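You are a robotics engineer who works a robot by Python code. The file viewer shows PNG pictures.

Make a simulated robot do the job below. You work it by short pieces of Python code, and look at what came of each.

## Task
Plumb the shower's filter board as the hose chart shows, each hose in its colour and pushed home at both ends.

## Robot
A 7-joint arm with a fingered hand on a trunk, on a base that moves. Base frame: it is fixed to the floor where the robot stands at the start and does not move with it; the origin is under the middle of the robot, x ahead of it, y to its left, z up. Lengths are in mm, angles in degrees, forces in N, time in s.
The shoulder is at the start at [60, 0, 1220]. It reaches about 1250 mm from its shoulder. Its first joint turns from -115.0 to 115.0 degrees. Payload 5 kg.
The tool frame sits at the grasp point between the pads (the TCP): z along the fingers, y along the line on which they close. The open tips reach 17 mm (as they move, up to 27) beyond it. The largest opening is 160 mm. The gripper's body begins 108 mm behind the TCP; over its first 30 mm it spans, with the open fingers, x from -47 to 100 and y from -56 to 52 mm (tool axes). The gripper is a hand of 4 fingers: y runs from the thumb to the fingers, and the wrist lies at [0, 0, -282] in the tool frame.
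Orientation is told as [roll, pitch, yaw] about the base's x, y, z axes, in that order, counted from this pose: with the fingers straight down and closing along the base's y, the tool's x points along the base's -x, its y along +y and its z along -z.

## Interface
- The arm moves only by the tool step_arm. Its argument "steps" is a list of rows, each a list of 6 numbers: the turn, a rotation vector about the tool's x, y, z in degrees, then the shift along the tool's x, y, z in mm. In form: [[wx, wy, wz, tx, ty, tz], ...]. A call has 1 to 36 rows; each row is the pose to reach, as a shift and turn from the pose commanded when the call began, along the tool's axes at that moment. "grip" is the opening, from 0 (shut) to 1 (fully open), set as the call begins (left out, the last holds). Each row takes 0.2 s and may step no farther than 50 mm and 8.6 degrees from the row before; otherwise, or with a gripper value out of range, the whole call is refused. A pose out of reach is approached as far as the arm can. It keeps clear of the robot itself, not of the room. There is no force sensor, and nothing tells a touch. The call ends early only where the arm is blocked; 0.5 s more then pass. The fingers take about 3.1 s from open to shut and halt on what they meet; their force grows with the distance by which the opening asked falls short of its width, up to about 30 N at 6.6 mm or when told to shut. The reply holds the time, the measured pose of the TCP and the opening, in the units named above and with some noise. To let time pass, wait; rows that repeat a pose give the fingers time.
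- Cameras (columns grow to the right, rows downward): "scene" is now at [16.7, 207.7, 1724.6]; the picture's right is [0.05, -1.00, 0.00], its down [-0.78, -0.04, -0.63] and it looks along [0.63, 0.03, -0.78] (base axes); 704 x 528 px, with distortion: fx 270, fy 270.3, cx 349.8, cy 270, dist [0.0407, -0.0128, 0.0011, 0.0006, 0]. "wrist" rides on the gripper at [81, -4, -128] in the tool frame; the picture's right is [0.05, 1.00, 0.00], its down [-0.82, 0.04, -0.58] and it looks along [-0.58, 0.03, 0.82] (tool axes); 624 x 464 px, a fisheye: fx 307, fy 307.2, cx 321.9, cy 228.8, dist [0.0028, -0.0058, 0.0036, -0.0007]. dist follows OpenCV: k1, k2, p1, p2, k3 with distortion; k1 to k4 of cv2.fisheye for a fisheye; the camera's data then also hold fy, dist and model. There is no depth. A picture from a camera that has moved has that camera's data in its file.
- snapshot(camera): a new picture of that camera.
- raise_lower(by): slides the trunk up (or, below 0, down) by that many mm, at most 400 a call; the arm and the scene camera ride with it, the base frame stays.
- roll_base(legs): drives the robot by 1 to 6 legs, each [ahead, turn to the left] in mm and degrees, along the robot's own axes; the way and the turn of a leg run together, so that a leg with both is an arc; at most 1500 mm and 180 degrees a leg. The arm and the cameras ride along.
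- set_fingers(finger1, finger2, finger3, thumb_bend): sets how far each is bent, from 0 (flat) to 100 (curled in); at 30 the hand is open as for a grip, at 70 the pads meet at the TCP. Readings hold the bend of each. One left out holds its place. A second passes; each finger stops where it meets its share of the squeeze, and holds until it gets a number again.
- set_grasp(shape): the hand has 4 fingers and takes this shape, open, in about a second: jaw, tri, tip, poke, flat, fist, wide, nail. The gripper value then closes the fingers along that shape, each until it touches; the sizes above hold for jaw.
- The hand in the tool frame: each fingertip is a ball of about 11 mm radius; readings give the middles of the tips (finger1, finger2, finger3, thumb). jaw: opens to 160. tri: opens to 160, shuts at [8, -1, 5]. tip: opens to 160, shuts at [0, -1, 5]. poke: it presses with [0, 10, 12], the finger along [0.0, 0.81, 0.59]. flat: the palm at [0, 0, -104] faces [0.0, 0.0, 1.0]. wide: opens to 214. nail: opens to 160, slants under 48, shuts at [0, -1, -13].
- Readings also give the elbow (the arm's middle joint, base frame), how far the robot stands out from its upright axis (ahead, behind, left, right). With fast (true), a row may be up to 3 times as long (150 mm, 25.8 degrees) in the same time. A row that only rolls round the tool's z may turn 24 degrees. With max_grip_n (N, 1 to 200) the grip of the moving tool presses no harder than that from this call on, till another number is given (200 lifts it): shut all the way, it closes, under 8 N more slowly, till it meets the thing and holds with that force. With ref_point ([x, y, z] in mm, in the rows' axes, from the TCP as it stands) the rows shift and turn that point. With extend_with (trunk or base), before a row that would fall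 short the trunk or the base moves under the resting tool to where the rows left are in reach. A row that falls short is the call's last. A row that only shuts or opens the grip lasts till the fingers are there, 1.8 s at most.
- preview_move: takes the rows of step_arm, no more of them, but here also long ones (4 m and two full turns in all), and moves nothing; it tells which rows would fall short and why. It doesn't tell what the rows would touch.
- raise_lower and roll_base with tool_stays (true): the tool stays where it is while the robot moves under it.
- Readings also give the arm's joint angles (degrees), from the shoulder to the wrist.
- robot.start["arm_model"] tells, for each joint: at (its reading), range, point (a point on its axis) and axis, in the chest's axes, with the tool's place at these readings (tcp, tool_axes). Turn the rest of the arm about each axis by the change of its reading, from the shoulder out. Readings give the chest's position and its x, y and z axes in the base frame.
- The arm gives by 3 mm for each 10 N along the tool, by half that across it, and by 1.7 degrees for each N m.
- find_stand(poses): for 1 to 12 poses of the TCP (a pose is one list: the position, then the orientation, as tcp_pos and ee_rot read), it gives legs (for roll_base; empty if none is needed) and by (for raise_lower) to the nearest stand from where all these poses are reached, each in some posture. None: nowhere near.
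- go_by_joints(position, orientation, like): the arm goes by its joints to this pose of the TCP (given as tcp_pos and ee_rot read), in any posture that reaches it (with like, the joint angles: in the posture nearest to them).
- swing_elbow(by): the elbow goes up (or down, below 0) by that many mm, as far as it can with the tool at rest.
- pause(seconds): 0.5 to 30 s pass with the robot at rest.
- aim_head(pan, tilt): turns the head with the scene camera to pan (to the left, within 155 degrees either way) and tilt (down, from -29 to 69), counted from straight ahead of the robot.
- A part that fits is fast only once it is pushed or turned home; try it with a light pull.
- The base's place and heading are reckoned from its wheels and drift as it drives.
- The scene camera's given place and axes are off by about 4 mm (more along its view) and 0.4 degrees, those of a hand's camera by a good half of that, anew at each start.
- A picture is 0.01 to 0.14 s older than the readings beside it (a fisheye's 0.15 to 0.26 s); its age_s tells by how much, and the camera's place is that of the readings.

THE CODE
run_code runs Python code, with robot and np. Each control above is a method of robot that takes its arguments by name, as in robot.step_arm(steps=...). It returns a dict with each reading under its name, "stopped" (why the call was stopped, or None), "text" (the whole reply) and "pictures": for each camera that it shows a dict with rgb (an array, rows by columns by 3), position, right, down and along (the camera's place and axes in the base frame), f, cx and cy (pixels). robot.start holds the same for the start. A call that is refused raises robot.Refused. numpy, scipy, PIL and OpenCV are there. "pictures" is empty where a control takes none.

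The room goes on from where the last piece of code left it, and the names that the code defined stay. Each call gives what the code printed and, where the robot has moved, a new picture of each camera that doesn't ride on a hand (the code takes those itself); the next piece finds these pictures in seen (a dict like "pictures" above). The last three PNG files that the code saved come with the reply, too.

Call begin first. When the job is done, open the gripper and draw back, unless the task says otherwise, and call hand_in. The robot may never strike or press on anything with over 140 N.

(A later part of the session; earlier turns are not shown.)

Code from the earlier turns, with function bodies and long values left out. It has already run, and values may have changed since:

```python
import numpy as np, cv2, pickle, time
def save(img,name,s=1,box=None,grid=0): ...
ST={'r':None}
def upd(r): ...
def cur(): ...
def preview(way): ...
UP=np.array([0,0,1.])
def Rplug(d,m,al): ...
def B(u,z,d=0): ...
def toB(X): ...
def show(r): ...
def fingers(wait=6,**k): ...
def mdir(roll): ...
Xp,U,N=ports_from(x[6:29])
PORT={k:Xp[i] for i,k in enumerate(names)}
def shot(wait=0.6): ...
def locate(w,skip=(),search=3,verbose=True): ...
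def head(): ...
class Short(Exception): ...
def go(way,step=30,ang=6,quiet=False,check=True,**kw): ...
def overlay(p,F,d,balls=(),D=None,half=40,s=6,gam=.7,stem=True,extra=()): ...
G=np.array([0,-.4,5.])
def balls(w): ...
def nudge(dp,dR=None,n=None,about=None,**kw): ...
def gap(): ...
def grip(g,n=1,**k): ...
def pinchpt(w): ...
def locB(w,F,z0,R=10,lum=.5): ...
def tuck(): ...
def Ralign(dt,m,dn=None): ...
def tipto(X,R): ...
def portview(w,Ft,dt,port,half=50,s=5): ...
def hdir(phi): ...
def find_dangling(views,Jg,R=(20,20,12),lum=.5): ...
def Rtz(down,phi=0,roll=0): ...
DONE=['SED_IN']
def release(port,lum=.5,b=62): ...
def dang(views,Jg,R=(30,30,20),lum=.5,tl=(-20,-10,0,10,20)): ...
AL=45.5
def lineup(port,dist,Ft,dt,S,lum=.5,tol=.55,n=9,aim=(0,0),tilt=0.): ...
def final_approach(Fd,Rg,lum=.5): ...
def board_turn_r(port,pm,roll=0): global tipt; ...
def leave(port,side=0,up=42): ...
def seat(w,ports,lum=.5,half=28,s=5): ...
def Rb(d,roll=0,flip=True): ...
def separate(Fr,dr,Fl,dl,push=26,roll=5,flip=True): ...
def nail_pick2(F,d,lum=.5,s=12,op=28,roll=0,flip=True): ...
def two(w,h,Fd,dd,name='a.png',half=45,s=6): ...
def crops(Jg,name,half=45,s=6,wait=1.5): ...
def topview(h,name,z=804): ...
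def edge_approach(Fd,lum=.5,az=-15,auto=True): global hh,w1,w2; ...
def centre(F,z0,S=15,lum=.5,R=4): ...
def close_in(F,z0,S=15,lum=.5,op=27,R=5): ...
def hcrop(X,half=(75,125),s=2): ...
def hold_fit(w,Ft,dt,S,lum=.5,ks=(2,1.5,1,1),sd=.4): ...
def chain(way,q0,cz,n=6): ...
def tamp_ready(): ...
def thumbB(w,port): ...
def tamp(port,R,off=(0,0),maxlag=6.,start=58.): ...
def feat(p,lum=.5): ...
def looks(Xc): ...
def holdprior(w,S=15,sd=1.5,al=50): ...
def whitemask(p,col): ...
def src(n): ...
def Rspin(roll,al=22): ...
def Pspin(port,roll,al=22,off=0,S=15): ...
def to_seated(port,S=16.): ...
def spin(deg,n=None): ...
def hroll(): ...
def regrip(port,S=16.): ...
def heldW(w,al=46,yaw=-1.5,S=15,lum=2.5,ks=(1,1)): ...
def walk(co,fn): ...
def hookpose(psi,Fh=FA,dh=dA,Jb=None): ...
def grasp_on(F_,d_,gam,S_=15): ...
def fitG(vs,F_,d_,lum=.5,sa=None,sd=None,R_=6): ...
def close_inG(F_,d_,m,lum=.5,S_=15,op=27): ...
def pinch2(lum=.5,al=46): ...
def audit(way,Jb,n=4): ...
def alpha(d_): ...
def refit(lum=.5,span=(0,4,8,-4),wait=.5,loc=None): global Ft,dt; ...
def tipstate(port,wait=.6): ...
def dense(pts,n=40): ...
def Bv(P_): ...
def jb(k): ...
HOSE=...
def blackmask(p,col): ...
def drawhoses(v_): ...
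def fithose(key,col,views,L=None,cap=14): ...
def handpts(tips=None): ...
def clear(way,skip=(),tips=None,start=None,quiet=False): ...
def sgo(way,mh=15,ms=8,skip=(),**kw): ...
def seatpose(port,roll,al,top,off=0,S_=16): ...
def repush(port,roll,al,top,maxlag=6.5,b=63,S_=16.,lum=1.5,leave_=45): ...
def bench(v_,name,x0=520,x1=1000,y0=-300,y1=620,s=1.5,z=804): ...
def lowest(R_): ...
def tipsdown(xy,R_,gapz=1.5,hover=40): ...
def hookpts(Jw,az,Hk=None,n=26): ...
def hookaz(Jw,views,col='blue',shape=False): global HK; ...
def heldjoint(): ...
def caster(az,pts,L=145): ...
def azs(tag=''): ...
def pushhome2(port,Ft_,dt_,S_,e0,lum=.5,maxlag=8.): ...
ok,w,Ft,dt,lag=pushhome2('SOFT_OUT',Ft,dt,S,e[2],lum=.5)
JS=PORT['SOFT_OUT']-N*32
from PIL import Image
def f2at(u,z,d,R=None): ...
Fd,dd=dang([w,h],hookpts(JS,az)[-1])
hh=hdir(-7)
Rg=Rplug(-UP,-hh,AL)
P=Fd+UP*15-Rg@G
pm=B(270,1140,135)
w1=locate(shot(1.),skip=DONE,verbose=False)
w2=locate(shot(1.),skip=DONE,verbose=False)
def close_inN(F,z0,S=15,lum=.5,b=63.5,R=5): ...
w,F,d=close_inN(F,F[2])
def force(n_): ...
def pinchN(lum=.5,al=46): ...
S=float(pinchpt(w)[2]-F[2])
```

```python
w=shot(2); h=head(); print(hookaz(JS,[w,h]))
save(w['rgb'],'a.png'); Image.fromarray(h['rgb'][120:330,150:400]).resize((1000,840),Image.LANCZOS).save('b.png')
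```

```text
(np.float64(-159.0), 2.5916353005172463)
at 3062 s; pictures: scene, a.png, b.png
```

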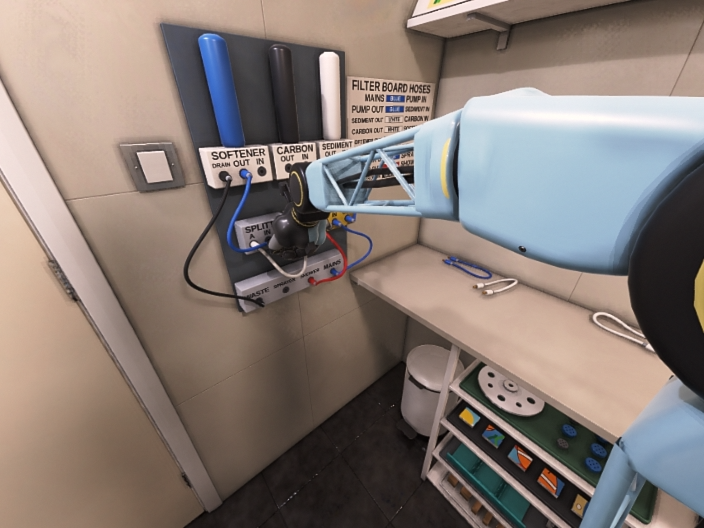

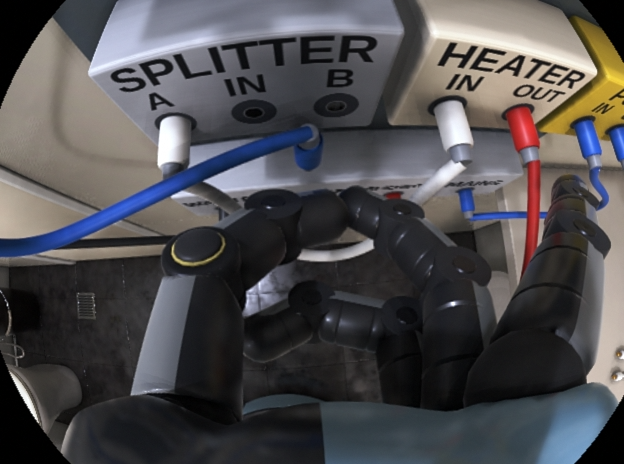

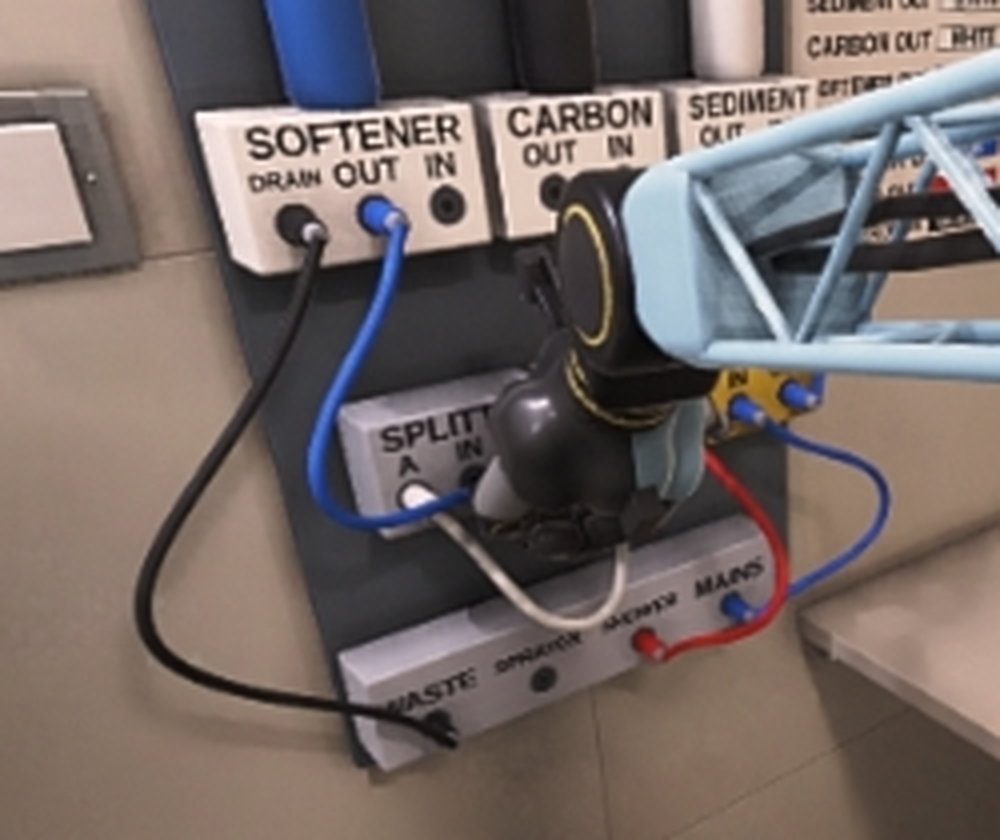

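```python
HOSE['blue2']=toB(hookpts(JS,201,n=8))
nudge(-hh*30+UP*10,n=4); fingers(finger2=50,thumb_bend=64); 
sgo([(P-hh*70+UP*60,Rg)],mh=3)
fingers(finger2=0,finger3=0); fingers(finger2=0,finger3=0); fingers(finger2=0,finger3=0); show(ST['r'])
sgo([(pm,Rtz(42,5,179)),(pm,Rtz(40,10,90)),(pm,Rtz(42,8,40)),(B(230,1160,125),Rtz(38,12,0))])
t2=np.array(ST['r']['fingertips'][3])
sgo([f2at(150,1150,105),f2at(92,1100,88)],mh=8)
w=shot(1); save(w['rgb'],'a.png'); print(hookaz(JS,[w]))
```

```text
fingers 137.6 [0.0, 0.0, 0.0, 64.0] [[30.0, 126.2, -15.8], [-0.6, 125.0, -15.8], [-29.5, 127.4, -16.9], [-0.6, -21.9, 2.4]]
(np.float64(-162.0), 3.110315025449306)
at 3088 s; pictures: scene, a.png
```

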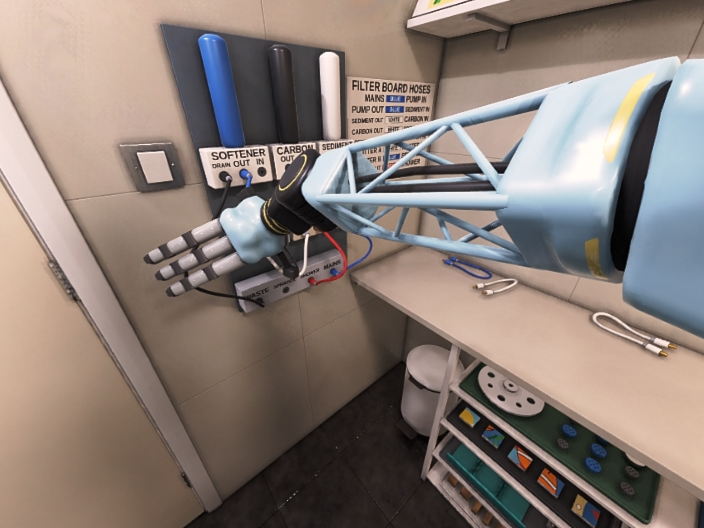

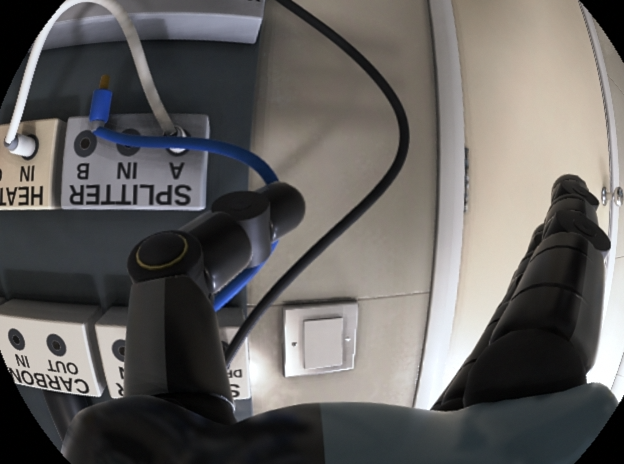

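```python
ims=[]
clear([f2at(92,1105,12),f2at(97,1110,2),f2at(101,1112,-4)],skip=['blue2'],start=f2at(88,1100,22))
for q in ((87,1100,62),(85,1100,42),(88,1102,22),(92,1105,12),(97,1110,2),(100,1112,-3)):
    go([f2at(*q)],step=3,quiet=True)
w=shot(1.5); print(hookaz(JS,[w])); ims.append(w['rgb'])
go([f2at(92,1106,14)],step=.8,quiet=True); w=shot(1); print(hookaz(JS,[w])); ims.append(w['rgb'])
go([f2at(88,1103,40)],step=2,quiet=True); go([f2at(92,1110,85)],step=15,quiet=True)
w=shot(1); print(hookaz(JS,[w])); ims.append(w['rgb'])
save(np.hstack(ims),'a.png')
```

```text
leg 0 (23, 'thumb', 'black', [90.0, 1102.0, 17.0]) (14, 'thumb', 'mid', [113.0, 1113.0, 21.0])
  leg 1 (26, 'thumb', 'black', [95.0, 1107.0, 7.0]) (8, 'thumb', 'mid', [118.0, 1118.0, 11.0])
  leg 2 (29, 'f1', 'black', [-31.0, 1095.0, 69.0]) (6, 'thumb', 'mid', [122.0, 1120.0, 5.0])
(np.float64(144.0), 3.7412814278174094)
(np.float64(156.0), 4.237096118112737)
(np.float64(159.0), 4.2644808660148135)
at 3111 s; pictures: scene, a.png
```

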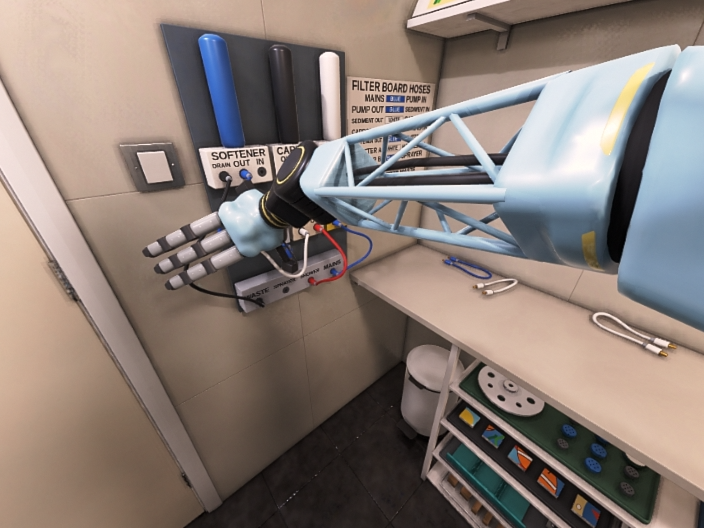

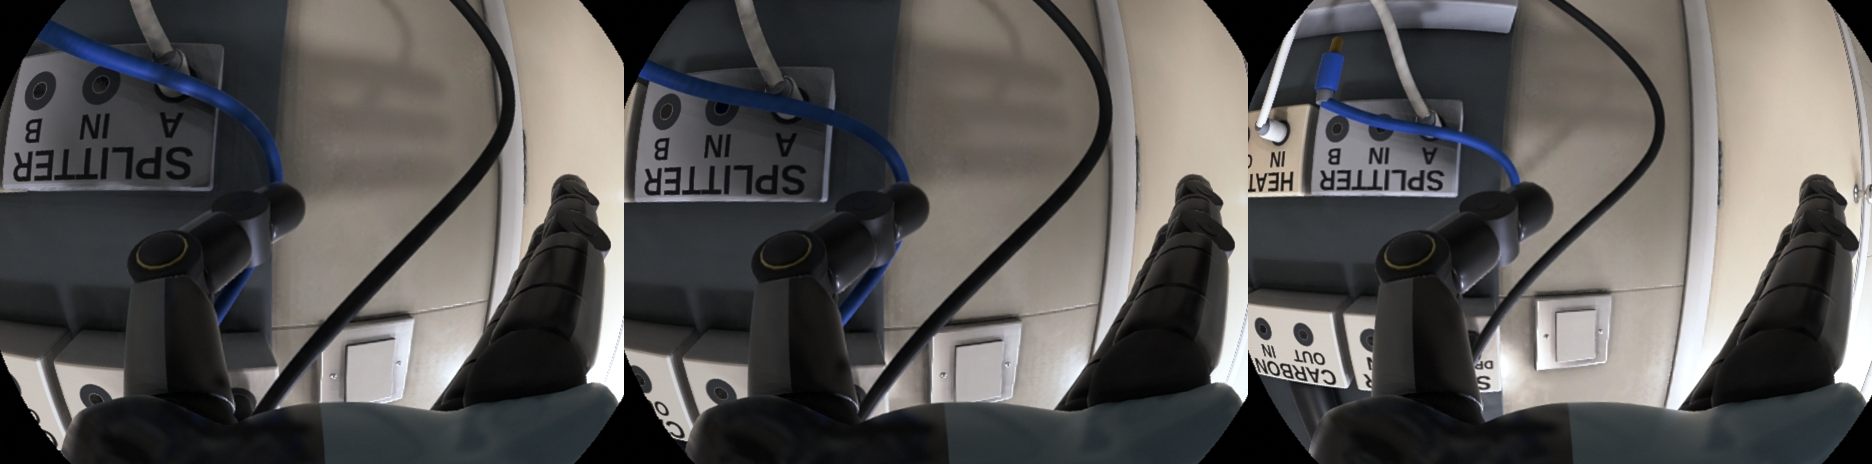

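```python
HOSE['blue2']=toB(hookpts(JS,159,n=8))
sgo([(B(170,1150,125),Rtz(36,15,0)),(B(250,1170,150),Rtz(40,10,0))],mh=8)
w=locate(shot(2),skip=DONE,verbose=False); h=head(); az=hookaz(JS,[w,h])[0]; print(az)
Fd,dd=dang([w,h],hookpts(JS,az)[-1]+UP*12)
HOSE['blue2']=toB(hookpts(JS,az,n=8)); HOSE['blue2'][-1]=toB(Fd+UP*32); fithose('blue2','blue',[w,h]); fithose('red','red',[w,h])
upd(robot.set_grasp(shape='tip')); grip(36/160,2); show(ST['r'])
T1=np.array(ST['r']['fingertips'])
for ph in (-25,-20,-15,-10):
    hh=hdir(ph); Rg=Rplug(-UP,-hh,AL); P=Fd+UP*15-Rg@G
    print(ph); clear([(P,Rg)],start=(P-hh*40,Rg),skip=['white','blue2','SPL_A']); clear([(P,Rg)],start=(P-hh*40,Rg),skip=['red','blue2']);  clear([(P-hh*10,Rg)],start=(P-hh*40,Rg),skip=['red','white'])
```

```text
159.0
fit F [ 266.06  525.28 1013.93] d [0.01, -0.052, -0.999] n 214 med px 0.174 {}
score 8.0 F [ 223.37 1013.93   55.51] joint [ 222.91 1045.88   53.86] d [ 0.01  0.05 -1.  ]
blue2 [[166.0, 1220.0, 32.0], [143.0, 1181.0, 23.0], [112.0, 1148.0, 11.0], [87.0, 1111.0, 2.0], [105.0, 1070.0, 8.0], [145.0, 1058.0, 22.0], [185.0, 1055.0, 40.0], [223.0, 1046.0, 56.0]] len 318
red [[311.0, 880.0, 32.0], [327.0, 909.0, 76.0], [344.0, 939.0, 118.0], [356.0, 990.0, 121.0], [349.0, 1027.0, 81.0], [347.0, 1050.0, 32.0]] len 275
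tip 36.2 [1.0, 61.0, 4.0, 61.0] [[29.9, 125.0, -15.2], [-0.1, 28.0, 6.3], [-30.4, 120.1, -10.9], [-0.4, -31.3, 4.1]]
-25
  leg 0 (28, 'f1', 'red', [340.0, 1064.0, 103.0]) (30, 'thumb', 'mid', [195.0, 1030.0, 43.0])
  leg 0 (-2, 'thumb', 'white', [175.0, 1041.0, 47.0]) (30, 'thumb', 'mid', [195.0, 1030.0, 43.0])
  leg 0 (7, 'thumb', 'blue2', [181.0, 1036.0, 54.0]) (39, 'thumb', 'mid', [191.0, 1030.0, 52.0])
-20
  leg 0 (20, 'f3', 'red', [325.0, 1018.0, 127.0]) (33, 'thumb', 'mid', [194.0, 1030.0, 46.0])
  leg 0 (1, 'thumb', 'white', [174.0, 1041.0, 51.0]) (33, 'thumb', 'mid', [194.0, 1030.0, 46.0])
  leg 0 (9, 'thumb', 'blue2', [191.0, 1030.0, 55.0]) (42, 'thumb', 'mid', [191.0, 1030.0, 55.0])
-15
  leg 0 (11, 'f3', 'red', [331.0, 1018.0, 118.0]) (35, 'thumb', 'mid', [193.0, 1030.0, 48.0])
  leg 0 (3, 'thumb', 'white', [184.0, 1036.0, 52.0]) (35, 'thumb', 'mid', [193.0, 1030.0, 48.0])
  leg 0 (10, 'thumb', 'blue2', [191.0, 1030.0, 58.0]) (45, 'thumb', 'mid', [191.0, 1030.0, 58.0])
-10
  leg 0 (2, 'f3', 'red', [336.0, 1018.0, 109.0]) (38, 'thumb', 'mid', [193.0, 1030.0, 51.0])
  leg 0 (5, 'thumb', 'white', [183.0, 1036.0, 55.0]) (38, 'thumb', 'mid', [193.0, 1030.0, 51.0])
  leg 0 (11, 'thumb', 'blue2', [191.0, 1030.0, 61.0]) (48, 'thumb', 'mid', [191.0, 1030.0, 61.0])
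at 3119 s; pictures: scene
```

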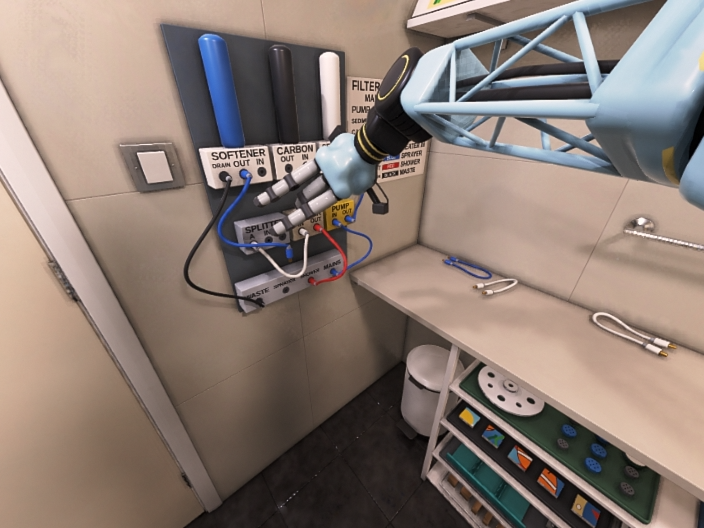

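```python
hh=hdir(-15); Rg=Rplug(-UP,-hh,AL); P=Fd+UP*15-Rg@G
sgo([(pm,Rtz(42,8,40)),(pm,Rtz(40,10,90)),(pm,Rtz(42,5,179))])
print(preview([(P-hh*50+UP*45,Rg),(P-hh*35+UP*8,Rg),(P,Rg)]))
sgo([(P-hh*50+UP*45,Rg)]); w1=locate(shot(1.),skip=DONE,verbose=False)
sgo([(P-hh*36+UP*6,Rg)],step=12,mh=10); w2=locate(shot(1.),skip=DONE,verbose=False)
F=find_dangling([w1,w2],Fd+UP*32,R=(12,12,6))
w,F,d=close_in(F,F[2]); show(ST['r'])
save(overlay(w,F,d,balls(w),half=60,s=5),'c.png'); save(w['rgb'],'a.png')
```

```text
every row is in reach
fingertips at the last pose, as now bent (base frame): [[386.0, 489.0, 1065.0], [293.0, 516.0, 1029.0], [372.0, 450.0, 1023.0], [237.0, 534.0, 1030.0]]
fit F [ 265.86  525.24 1015.44] d [-0.005, -0.004, -1.0] n 180 med px 0.172 {}
score 8.64 F [ 223.17 1015.44   55.56]
fit F [ 267.61  526.56 1015.23] d [-0.004, -0.012, -1.0] n 84 med px 0.113 {}
fit F [ 265.93  526.18 1014.88] d [-0.003, -0.009, -1.0] n 84 med px 0.118 {}
  err [ 1.31 -0.84 -0.37]
fit F [ 267.43  526.14 1014.95] d [-0.002, -0.009, -1.0] n 84 med px 0.115 {}
  err [-0.18 -0.24  0.15]
tip 26.6 [2.0, 63.0, 2.0, 63.0] [[29.8, 123.8, -14.6], [-0.3, 23.9, 7.1], [-30.0, 124.4, -15.1], [0.3, -25.8, 4.2]]
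at 3139 s; pictures: scene, c.png, a.png
```

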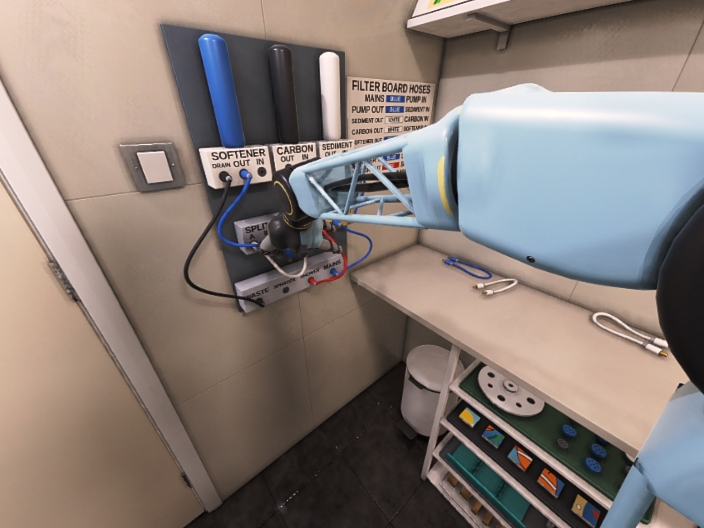

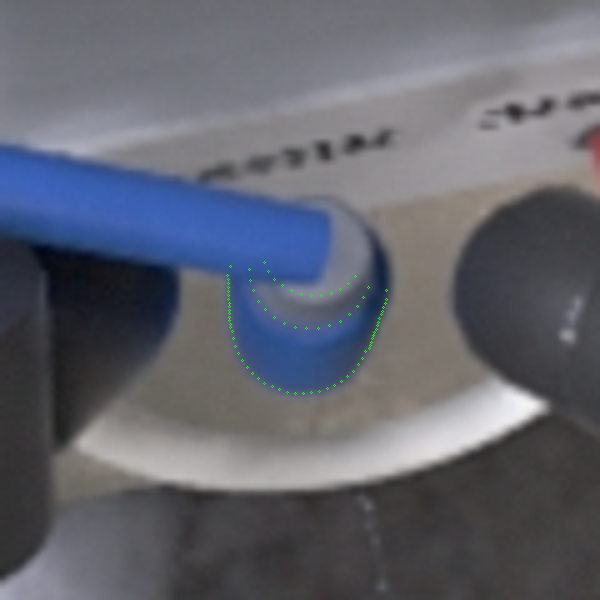

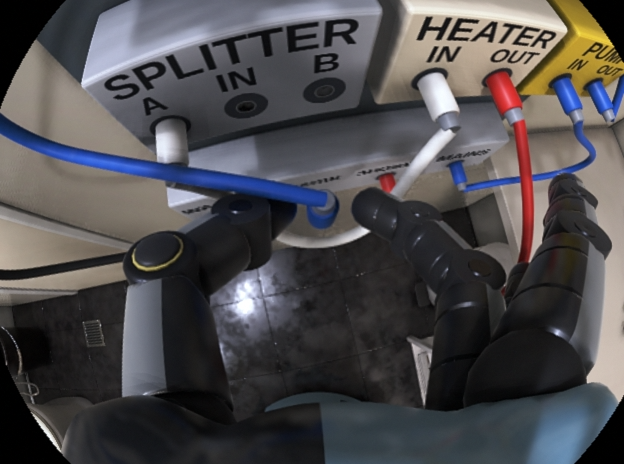

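```python
S=float(pinchpt(w)[2]-F[2]); print(S)
w,Ft,dt=pinch2(.5); print(Ft,dt,gap()); save(w['rgb'],'a.png')
```

```text
14.850361002905402
tip 9.8 [26.0, 68.0, 26.0, 67.0] [[30.0, 96.2, 4.3], [0.6, 15.1, 5.4], [-30.0, 94.8, 3.7], [-0.7, -17.1, 2.5]]
fit F [-10.69  -0.2   14.25] d [-0.735, -0.036, 0.677] n 47 med px 0.112 {}
   alpha 47.3 yaw -2.1 s -14.8 off [ 0.16 -0.    0.18] gap 32.4 tip [-20.98  -0.7   23.73]
[-10.69  -0.2   14.25] [-0.73 -0.04  0.68] 32.356452215902785
at 3144 s; pictures: scene, a.png
```

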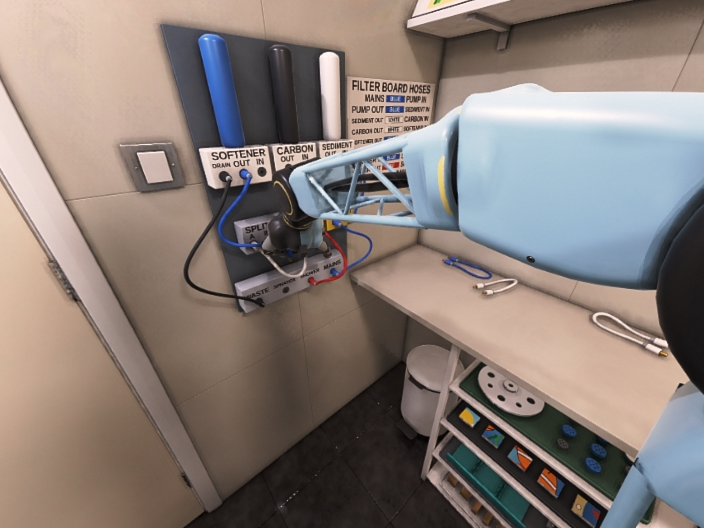

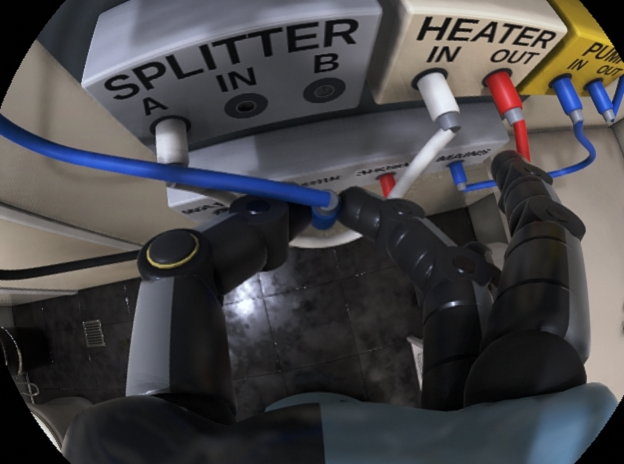

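```python
nudge(-hh*30+UP*25,n=5)
fingers(finger1=0); tuck()
w=shot(); Ft,dt=hold_fit(w,Ft,dt,S); print(Ft,dt,gap())
Ri=Ralign(dt,mdir(20)); tipt=Ft+14*dt
pm2=B(232,1075,120)
way=[(pm2,Rtz(40,0,179)),(pm2,Rtz(38,8,135)),(pm2,Rtz(38,10,90)),(pm2,Rtz(42,8,50)),(tipto(PORT['SPL_IN']-N*80+U*20+UP*10,Ri),Ri)]
clear(way,skip=['blue2'])
sgo(way[:2],skip=['blue2'],step=12,ang=4); w=shot(); ims=[w['rgb']]
sgo(way[2:3],skip=['blue2'],step=12,ang=4); w=shot(); ims.append(w['rgb']); save(np.hstack(ims),'a.png'); print(gap())
h=head(); Image.fromarray(h['rgb'][120:330,150:400]).resize((1000,840),Image.LANCZOS).save('b.png')
```

```text
fingers 132.0 [0.0, 68.0, 100.0, 67.0] [[30.1, 125.9, -15.8], [0.6, 15.1, 5.4], [-30.5, -25.2, -52.8], [-0.7, -17.1, 2.5]]
[-10.75  -0.21  14.28] [-0.74 -0.04  0.67] 32.356452215902785
  leg 0 (49, 'thumb', 'white', [202.0, 1060.0, 87.0]) (74, 'thumb', 'mid', [202.0, 1060.0, 87.0])
  leg 1 (75, 'f1', 'red', [354.0, 1117.0, 104.0]) (50, 'f1', 'top', [291.0, 1172.0, 56.0])
  leg 2 (36, 'f1', 'plug SOFT_OUT', [191.0, 1184.0, 61.0]) (41, 'f1', 'top', [242.0, 1186.0, 52.0])
  leg 3 (36, 'f1', 'plug SOFT_OUT', [181.0, 1181.0, 64.0]) (54, 'f1', 'top', [181.0, 1181.0, 64.0])
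  leg 4 (67, 'f1', 'black', [117.0, 1136.0, 102.0]) (96, 'f1', 'mid', [117.0, 1136.0, 102.0])
32.356452215902785
at 3162 s; pictures: scene, a.png, b.png
```

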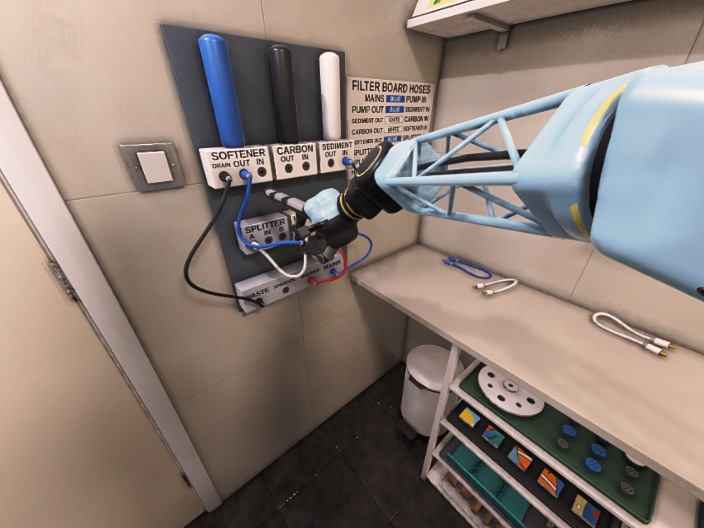

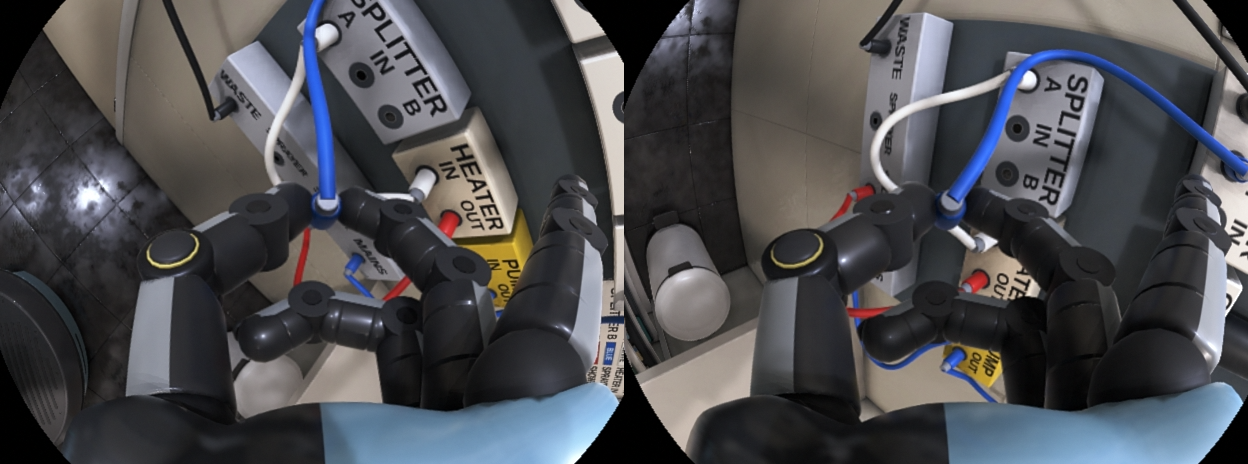

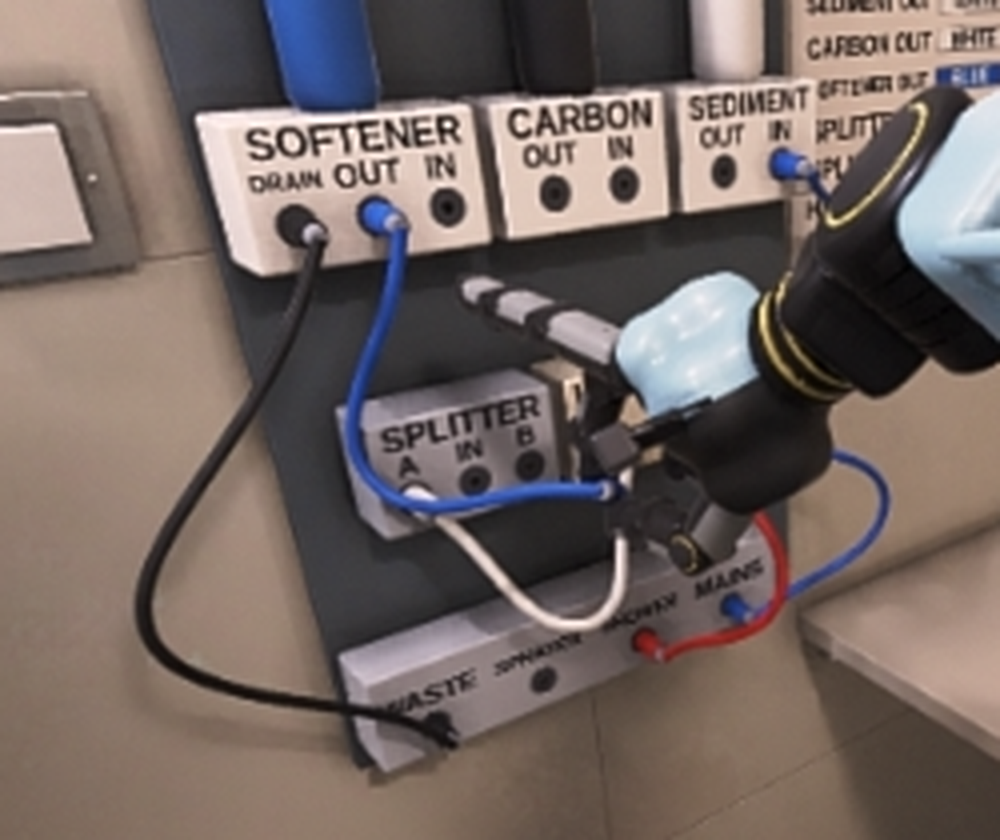

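```python
sgo(way[3:4],skip=['blue2'],step=12,ang=4); w=shot(); ims=[w['rgb']]
sgo(way[4:],skip=['blue2'],step=12,ang=4); w=shot(); ims.append(w['rgb']); 
Ft,dt=hold_fit(w,Ft,dt,S); print(Ft,dt,gap())
save(np.hstack(ims),'a.png'); print(ST['r']['joint angles'])
h=head(); Image.fromarray(h['rgb'][120:330,150:400]).resize((1000,840),Image.LANCZOS).save('b.png')
for roll in (10,20,30):
    R_=Ralign(dt,mdir(roll)); print(roll); clear([(tipto(PORT['SPL_IN']+N*14,R_),R_)],start=(tipto(PORT['SPL_IN']-N*20,R_),R_),skip=['blue2'])
```

```text
[-11.1    0.34  13.98] [-0.73 -0.03  0.68] 32.356452215902785
[-19.8, -2.2, -1.1, 103.2, 40.0, 48.8, -125.5]
10
  leg 0 (-3, 'f2', 'plug SPL_A', [164.0, 1065.0, 26.0]) (2, 'thumb', 'mid', [214.0, 1048.0, 15.0])
20
  leg 0 (2, 'f2', 'plug SPL_A', [174.0, 1062.0, 21.0]) (2, 'thumb', 'mid', [213.0, 1045.0, 15.0])
30
  leg 0 (7, 'f2', 'plug SPL_A', [177.0, 1065.0, 21.0]) (2, 'thumb', 'mid', [212.0, 1043.0, 15.0])
at 3168 s; pictures: scene, a.png, b.png
```

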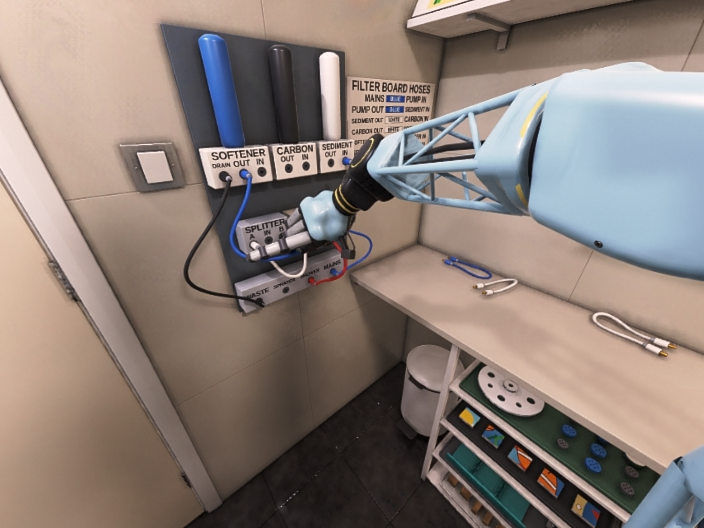

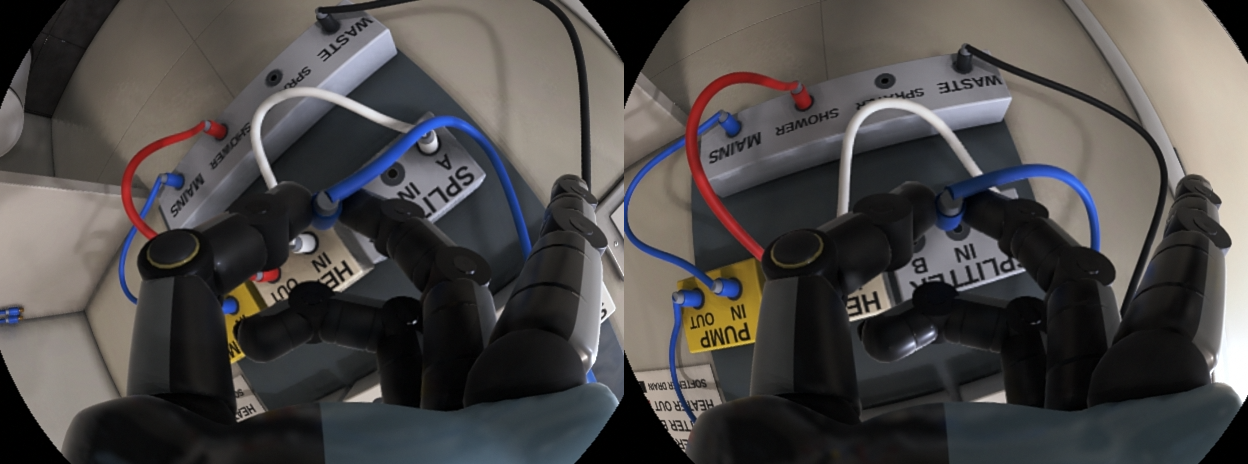

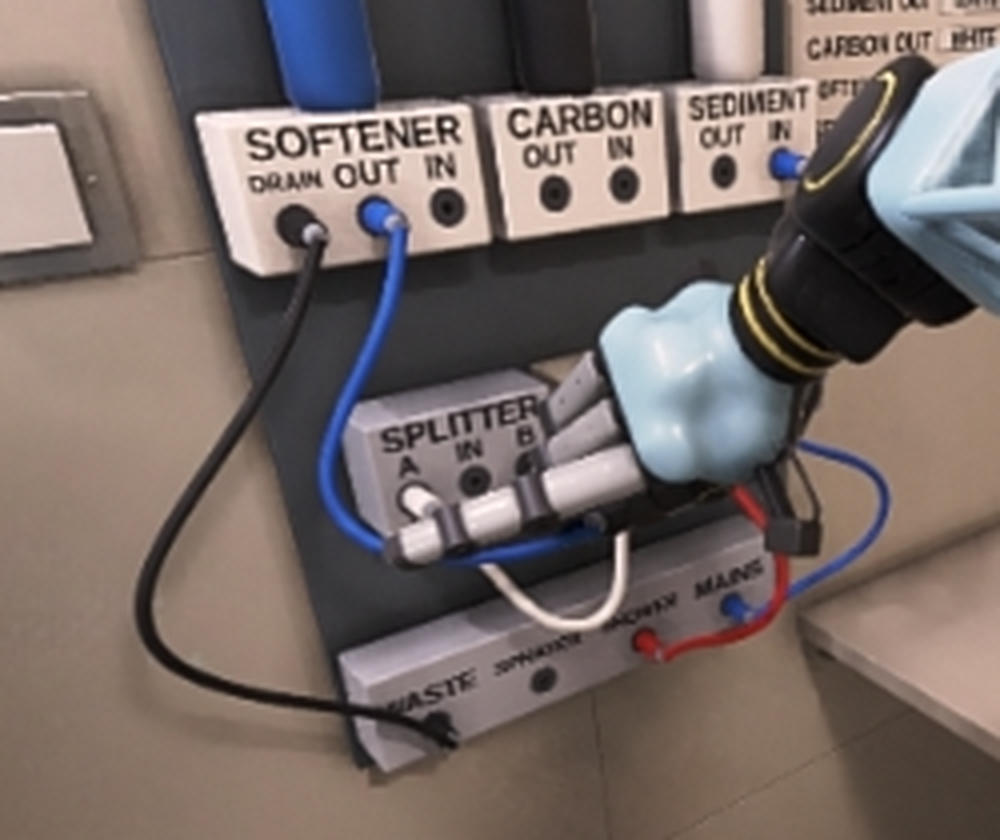

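```python
port='SPL_IN'; roll=28
Ri=Ralign(dt,mdir(roll)); tipt=Ft+14*dt
sgo([(tipto(PORT[port]-N*45+U*5,Ri),Ri),(tipto(PORT[port]-N*20,Ri),Ri)],skip=['blue2'],step=8,ang=4,mh=8)
w,Ft,dt,e=lineup(port,14,Ft,dt,S,tol=1.)
ims=[portview(w,Ft,dt,port,half=60,s=4)]; save(w['rgb'],'a.png'); save(ims[0],'b.png')
```

```text
tip [ 1.06 -1.   19.78] ang [1.27 0.29] ports 0.5 gap 32.4
  tip [ 0.52 -0.24 14.14] ang [-0.22 -0.17] ports 0.5 gap 32.4
at 3173 s; pictures: scene, a.png, b.png
```

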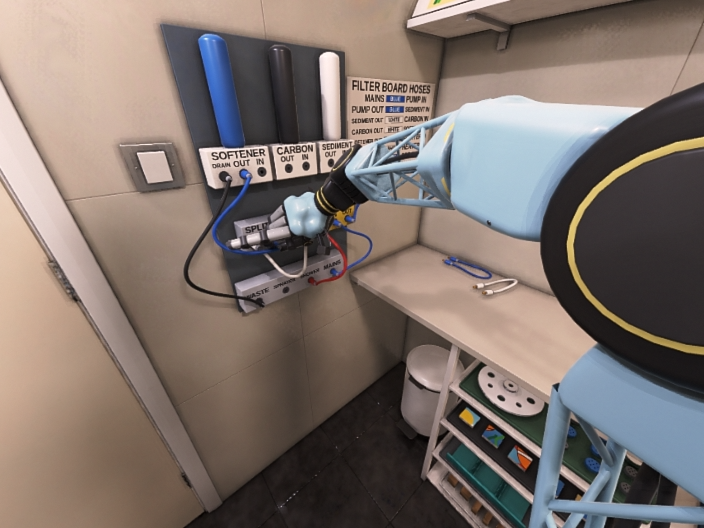

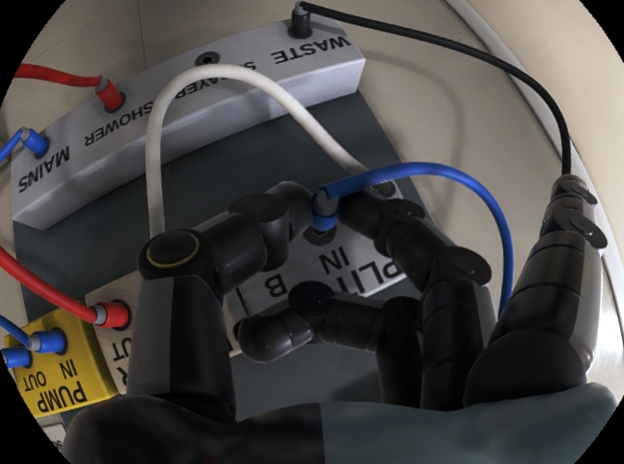

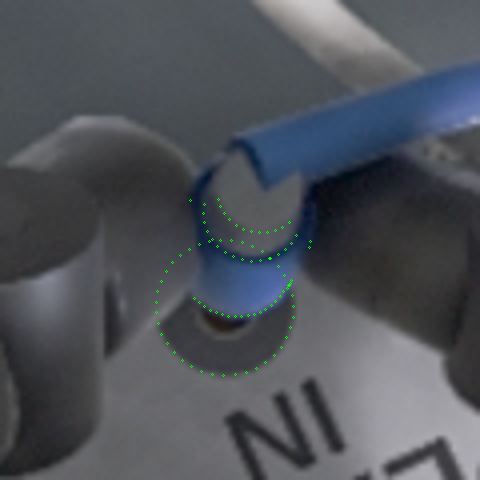

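```python
w,Ft,dt,e=lineup(port,3,Ft,dt,S,aim=(0,.3),tol=.6)
save(portview(w,Ft,dt,port,half=45,s=6),'b.png'); save(w['rgb'],'a.png'); print(toB(w['tcp']+w['R']@(Ft+14*dt))-toB(PORT[port]), toB(cur()[0]+cur()[1]@(Ft+14*dt))-toB(PORT[port]))
```

```text
tip [ 0.51 -0.21 14.2 ] ang [-0.26 -0.11] ports 0.5 gap 32.4
  tip [0.13 1.03 2.91] ang [-0.03  0.44] ports 0.5 gap 32.4
  tip [-0.39  0.09  3.23] ang [-0.77  0.69] ports 0.5 gap 32.4
[-0.39  0.09  3.23] [ 0.31 -0.13  2.99]
at 3176 s; pictures: scene, b.png, a.png
```

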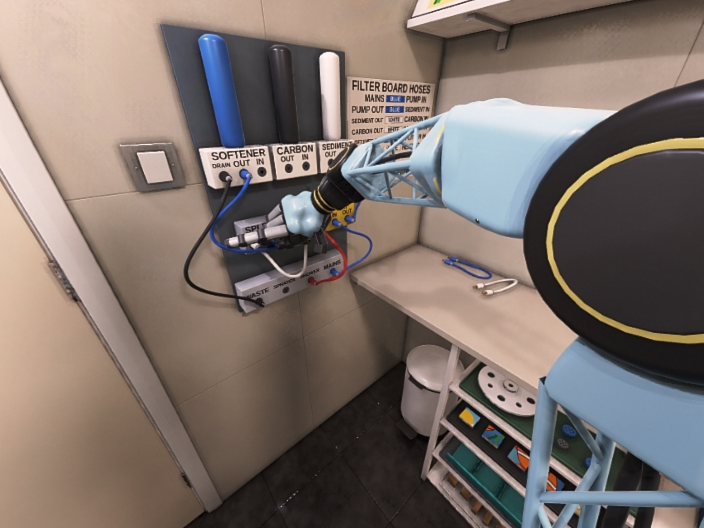

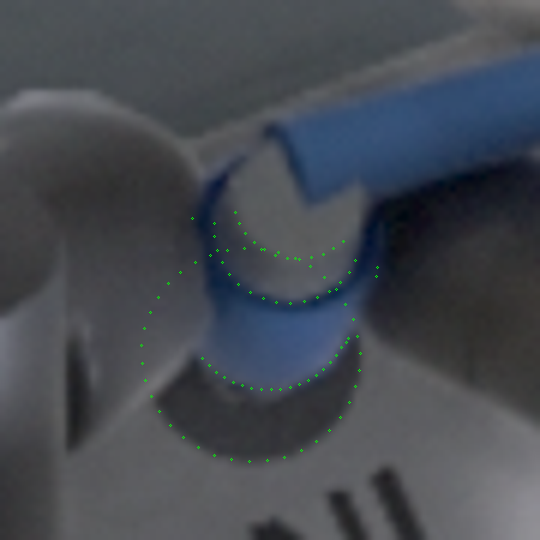

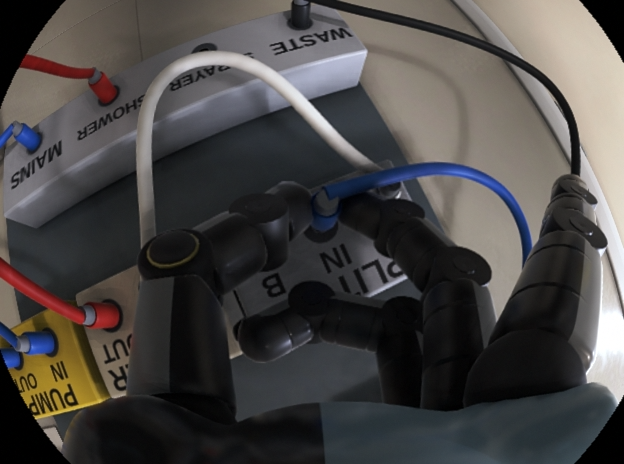

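```python
ok,w,Ft,dt,lag=pushhome2(port,Ft,dt,S,e[2],.5); print(ok,lag)
```

```text
cmd 3.0 lag 1.1 hand [-0.28  0.39  1.33] seen [0.05 0.41 1.34] ang [-0.39  0.59] gap 32.4 np None
  cmd 6.0 lag 0.2 hand [ 0.55  0.5  -2.53] seen [ 1.15  1.2  -2.48] ang [0.32 2.18] gap 32.4 np None
  cmd 9.0 lag 1.3 hand [-0.49  1.05 -4.42] seen [ 0.25  1.41 -4.41] ang [0.82 1.21] gap 32.4 np None
  cmd 12.0 lag 1.7 hand [ 0.67  1.68 -7.03] seen [ 1.3   1.41 -7.03] ang [ 0.54 -0.11] gap 32.4 np None
  cmd 15.0 lag 3.6 hand [-0.32  1.29 -8.16] seen [ 0.2   0.95 -8.23] ang [ 0.47 -0.49] gap 30.6 np None
  cmd 17.2 lag 3.8 hand [  0.36   1.6  -10.21] seen [  0.64   1.24 -10.27] ang [ 0.19 -0.71] gap 30.6 np None
  cmd 19.4 lag 4.0 hand [ -0.11   1.17 -12.14] seen [  0.03   1.17 -12.2 ] ang [-0.11 -0.  ] gap 30.6 np None
  cmd 21.6 lag 4.0 hand [  0.16   2.31 -14.36] seen [  0.47   2.38 -14.44] ang [ 0.23 -0.19] gap 30.6 np None
  cmd 23.8 lag 4.8 hand [  0.09   1.8  -15.72] seen [  0.4    1.91 -15.79] ang [ 0.46 -0.42] gap 30.6 np None
  cmd 26.0 lag 8.9 hand [  0.21   0.93 -13.89] seen [  0.98   1.3  -14.05] ang [0.11 0.79] gap 32.2 np None
  cmd 15.3 lag -1.7 hand [ -2.24   2.   -13.82] seen [ -1.03   1.93 -14.22] ang [-0.34  0.53] gap 31.7 np None
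  pull test: fast 0.06
  cmd 23.1 lag 6.4 hand [ -0.86   0.6  -13.42] seen [  0.28   0.91 -13.87] ang [0.12 1.08] gap 30.8 np None
True 6.405963940858953
at 3191 s; pictures: scene, a.png
```

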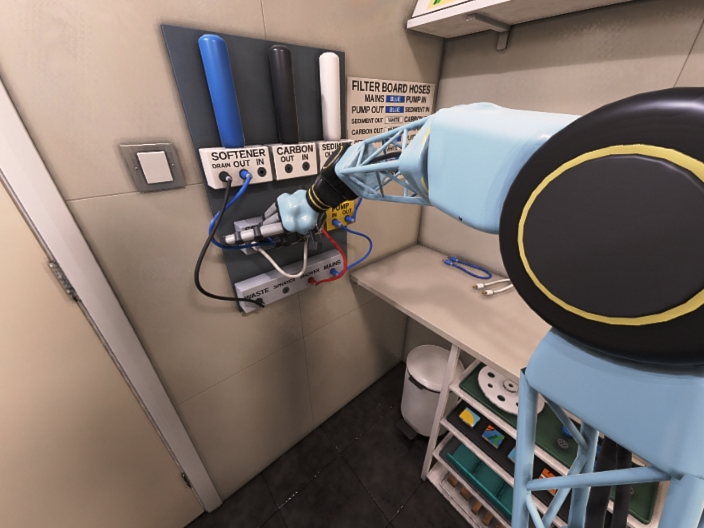

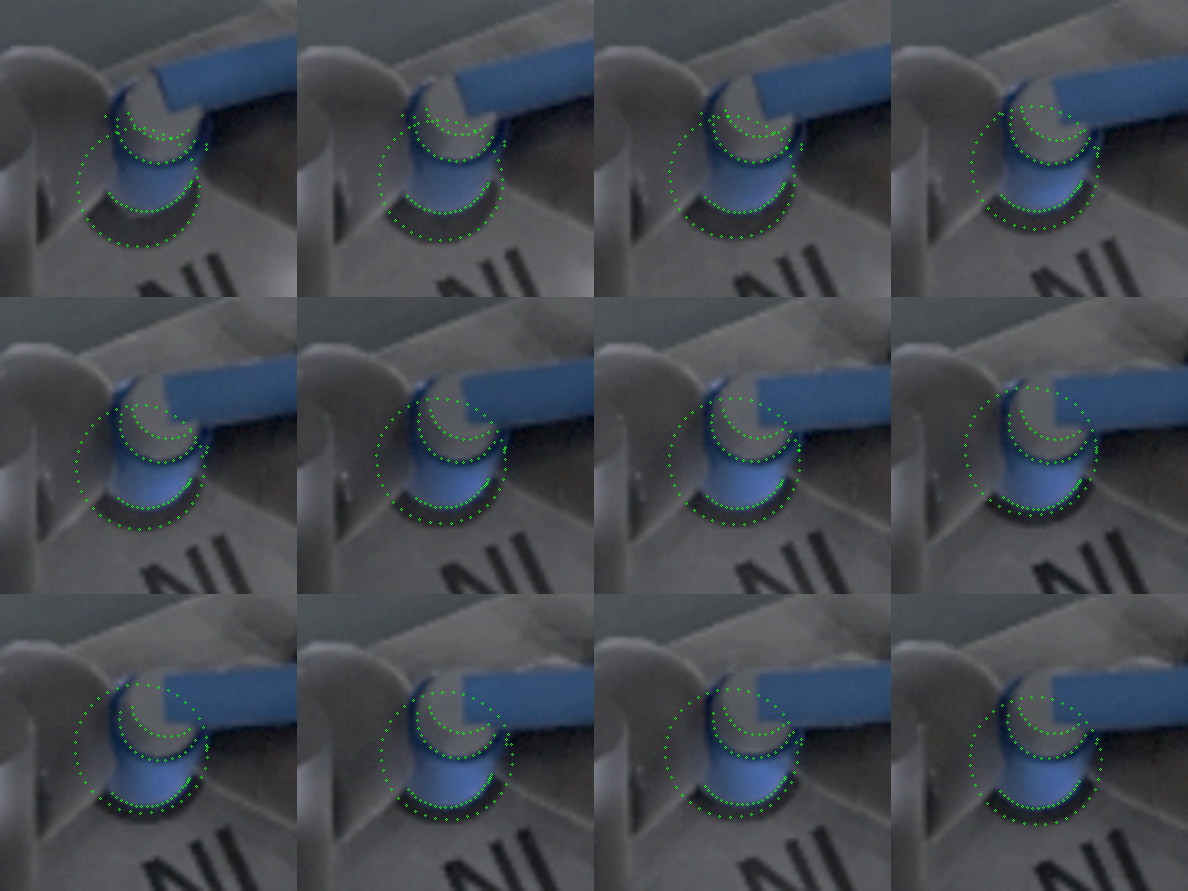

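```python
im=release(port,.5,b=64); save(im,'c.png'); w=shot(); save(w['rgb'],'a.png')
h=head(); Image.fromarray(h['rgb'][120:330,150:400]).resize((1000,840),Image.LANCZOS).save('b.png')
p,R=cur(); print(toB(p+R@np.array(ST['r']['fingertips'][0])))
```

```text
seated front face [ 0.09  0.25 -3.61] ang [0.48 0.57]
[  84.11 1099.2    56.89]
at 3194 s; pictures: scene, c.png, a.png, b.png
```

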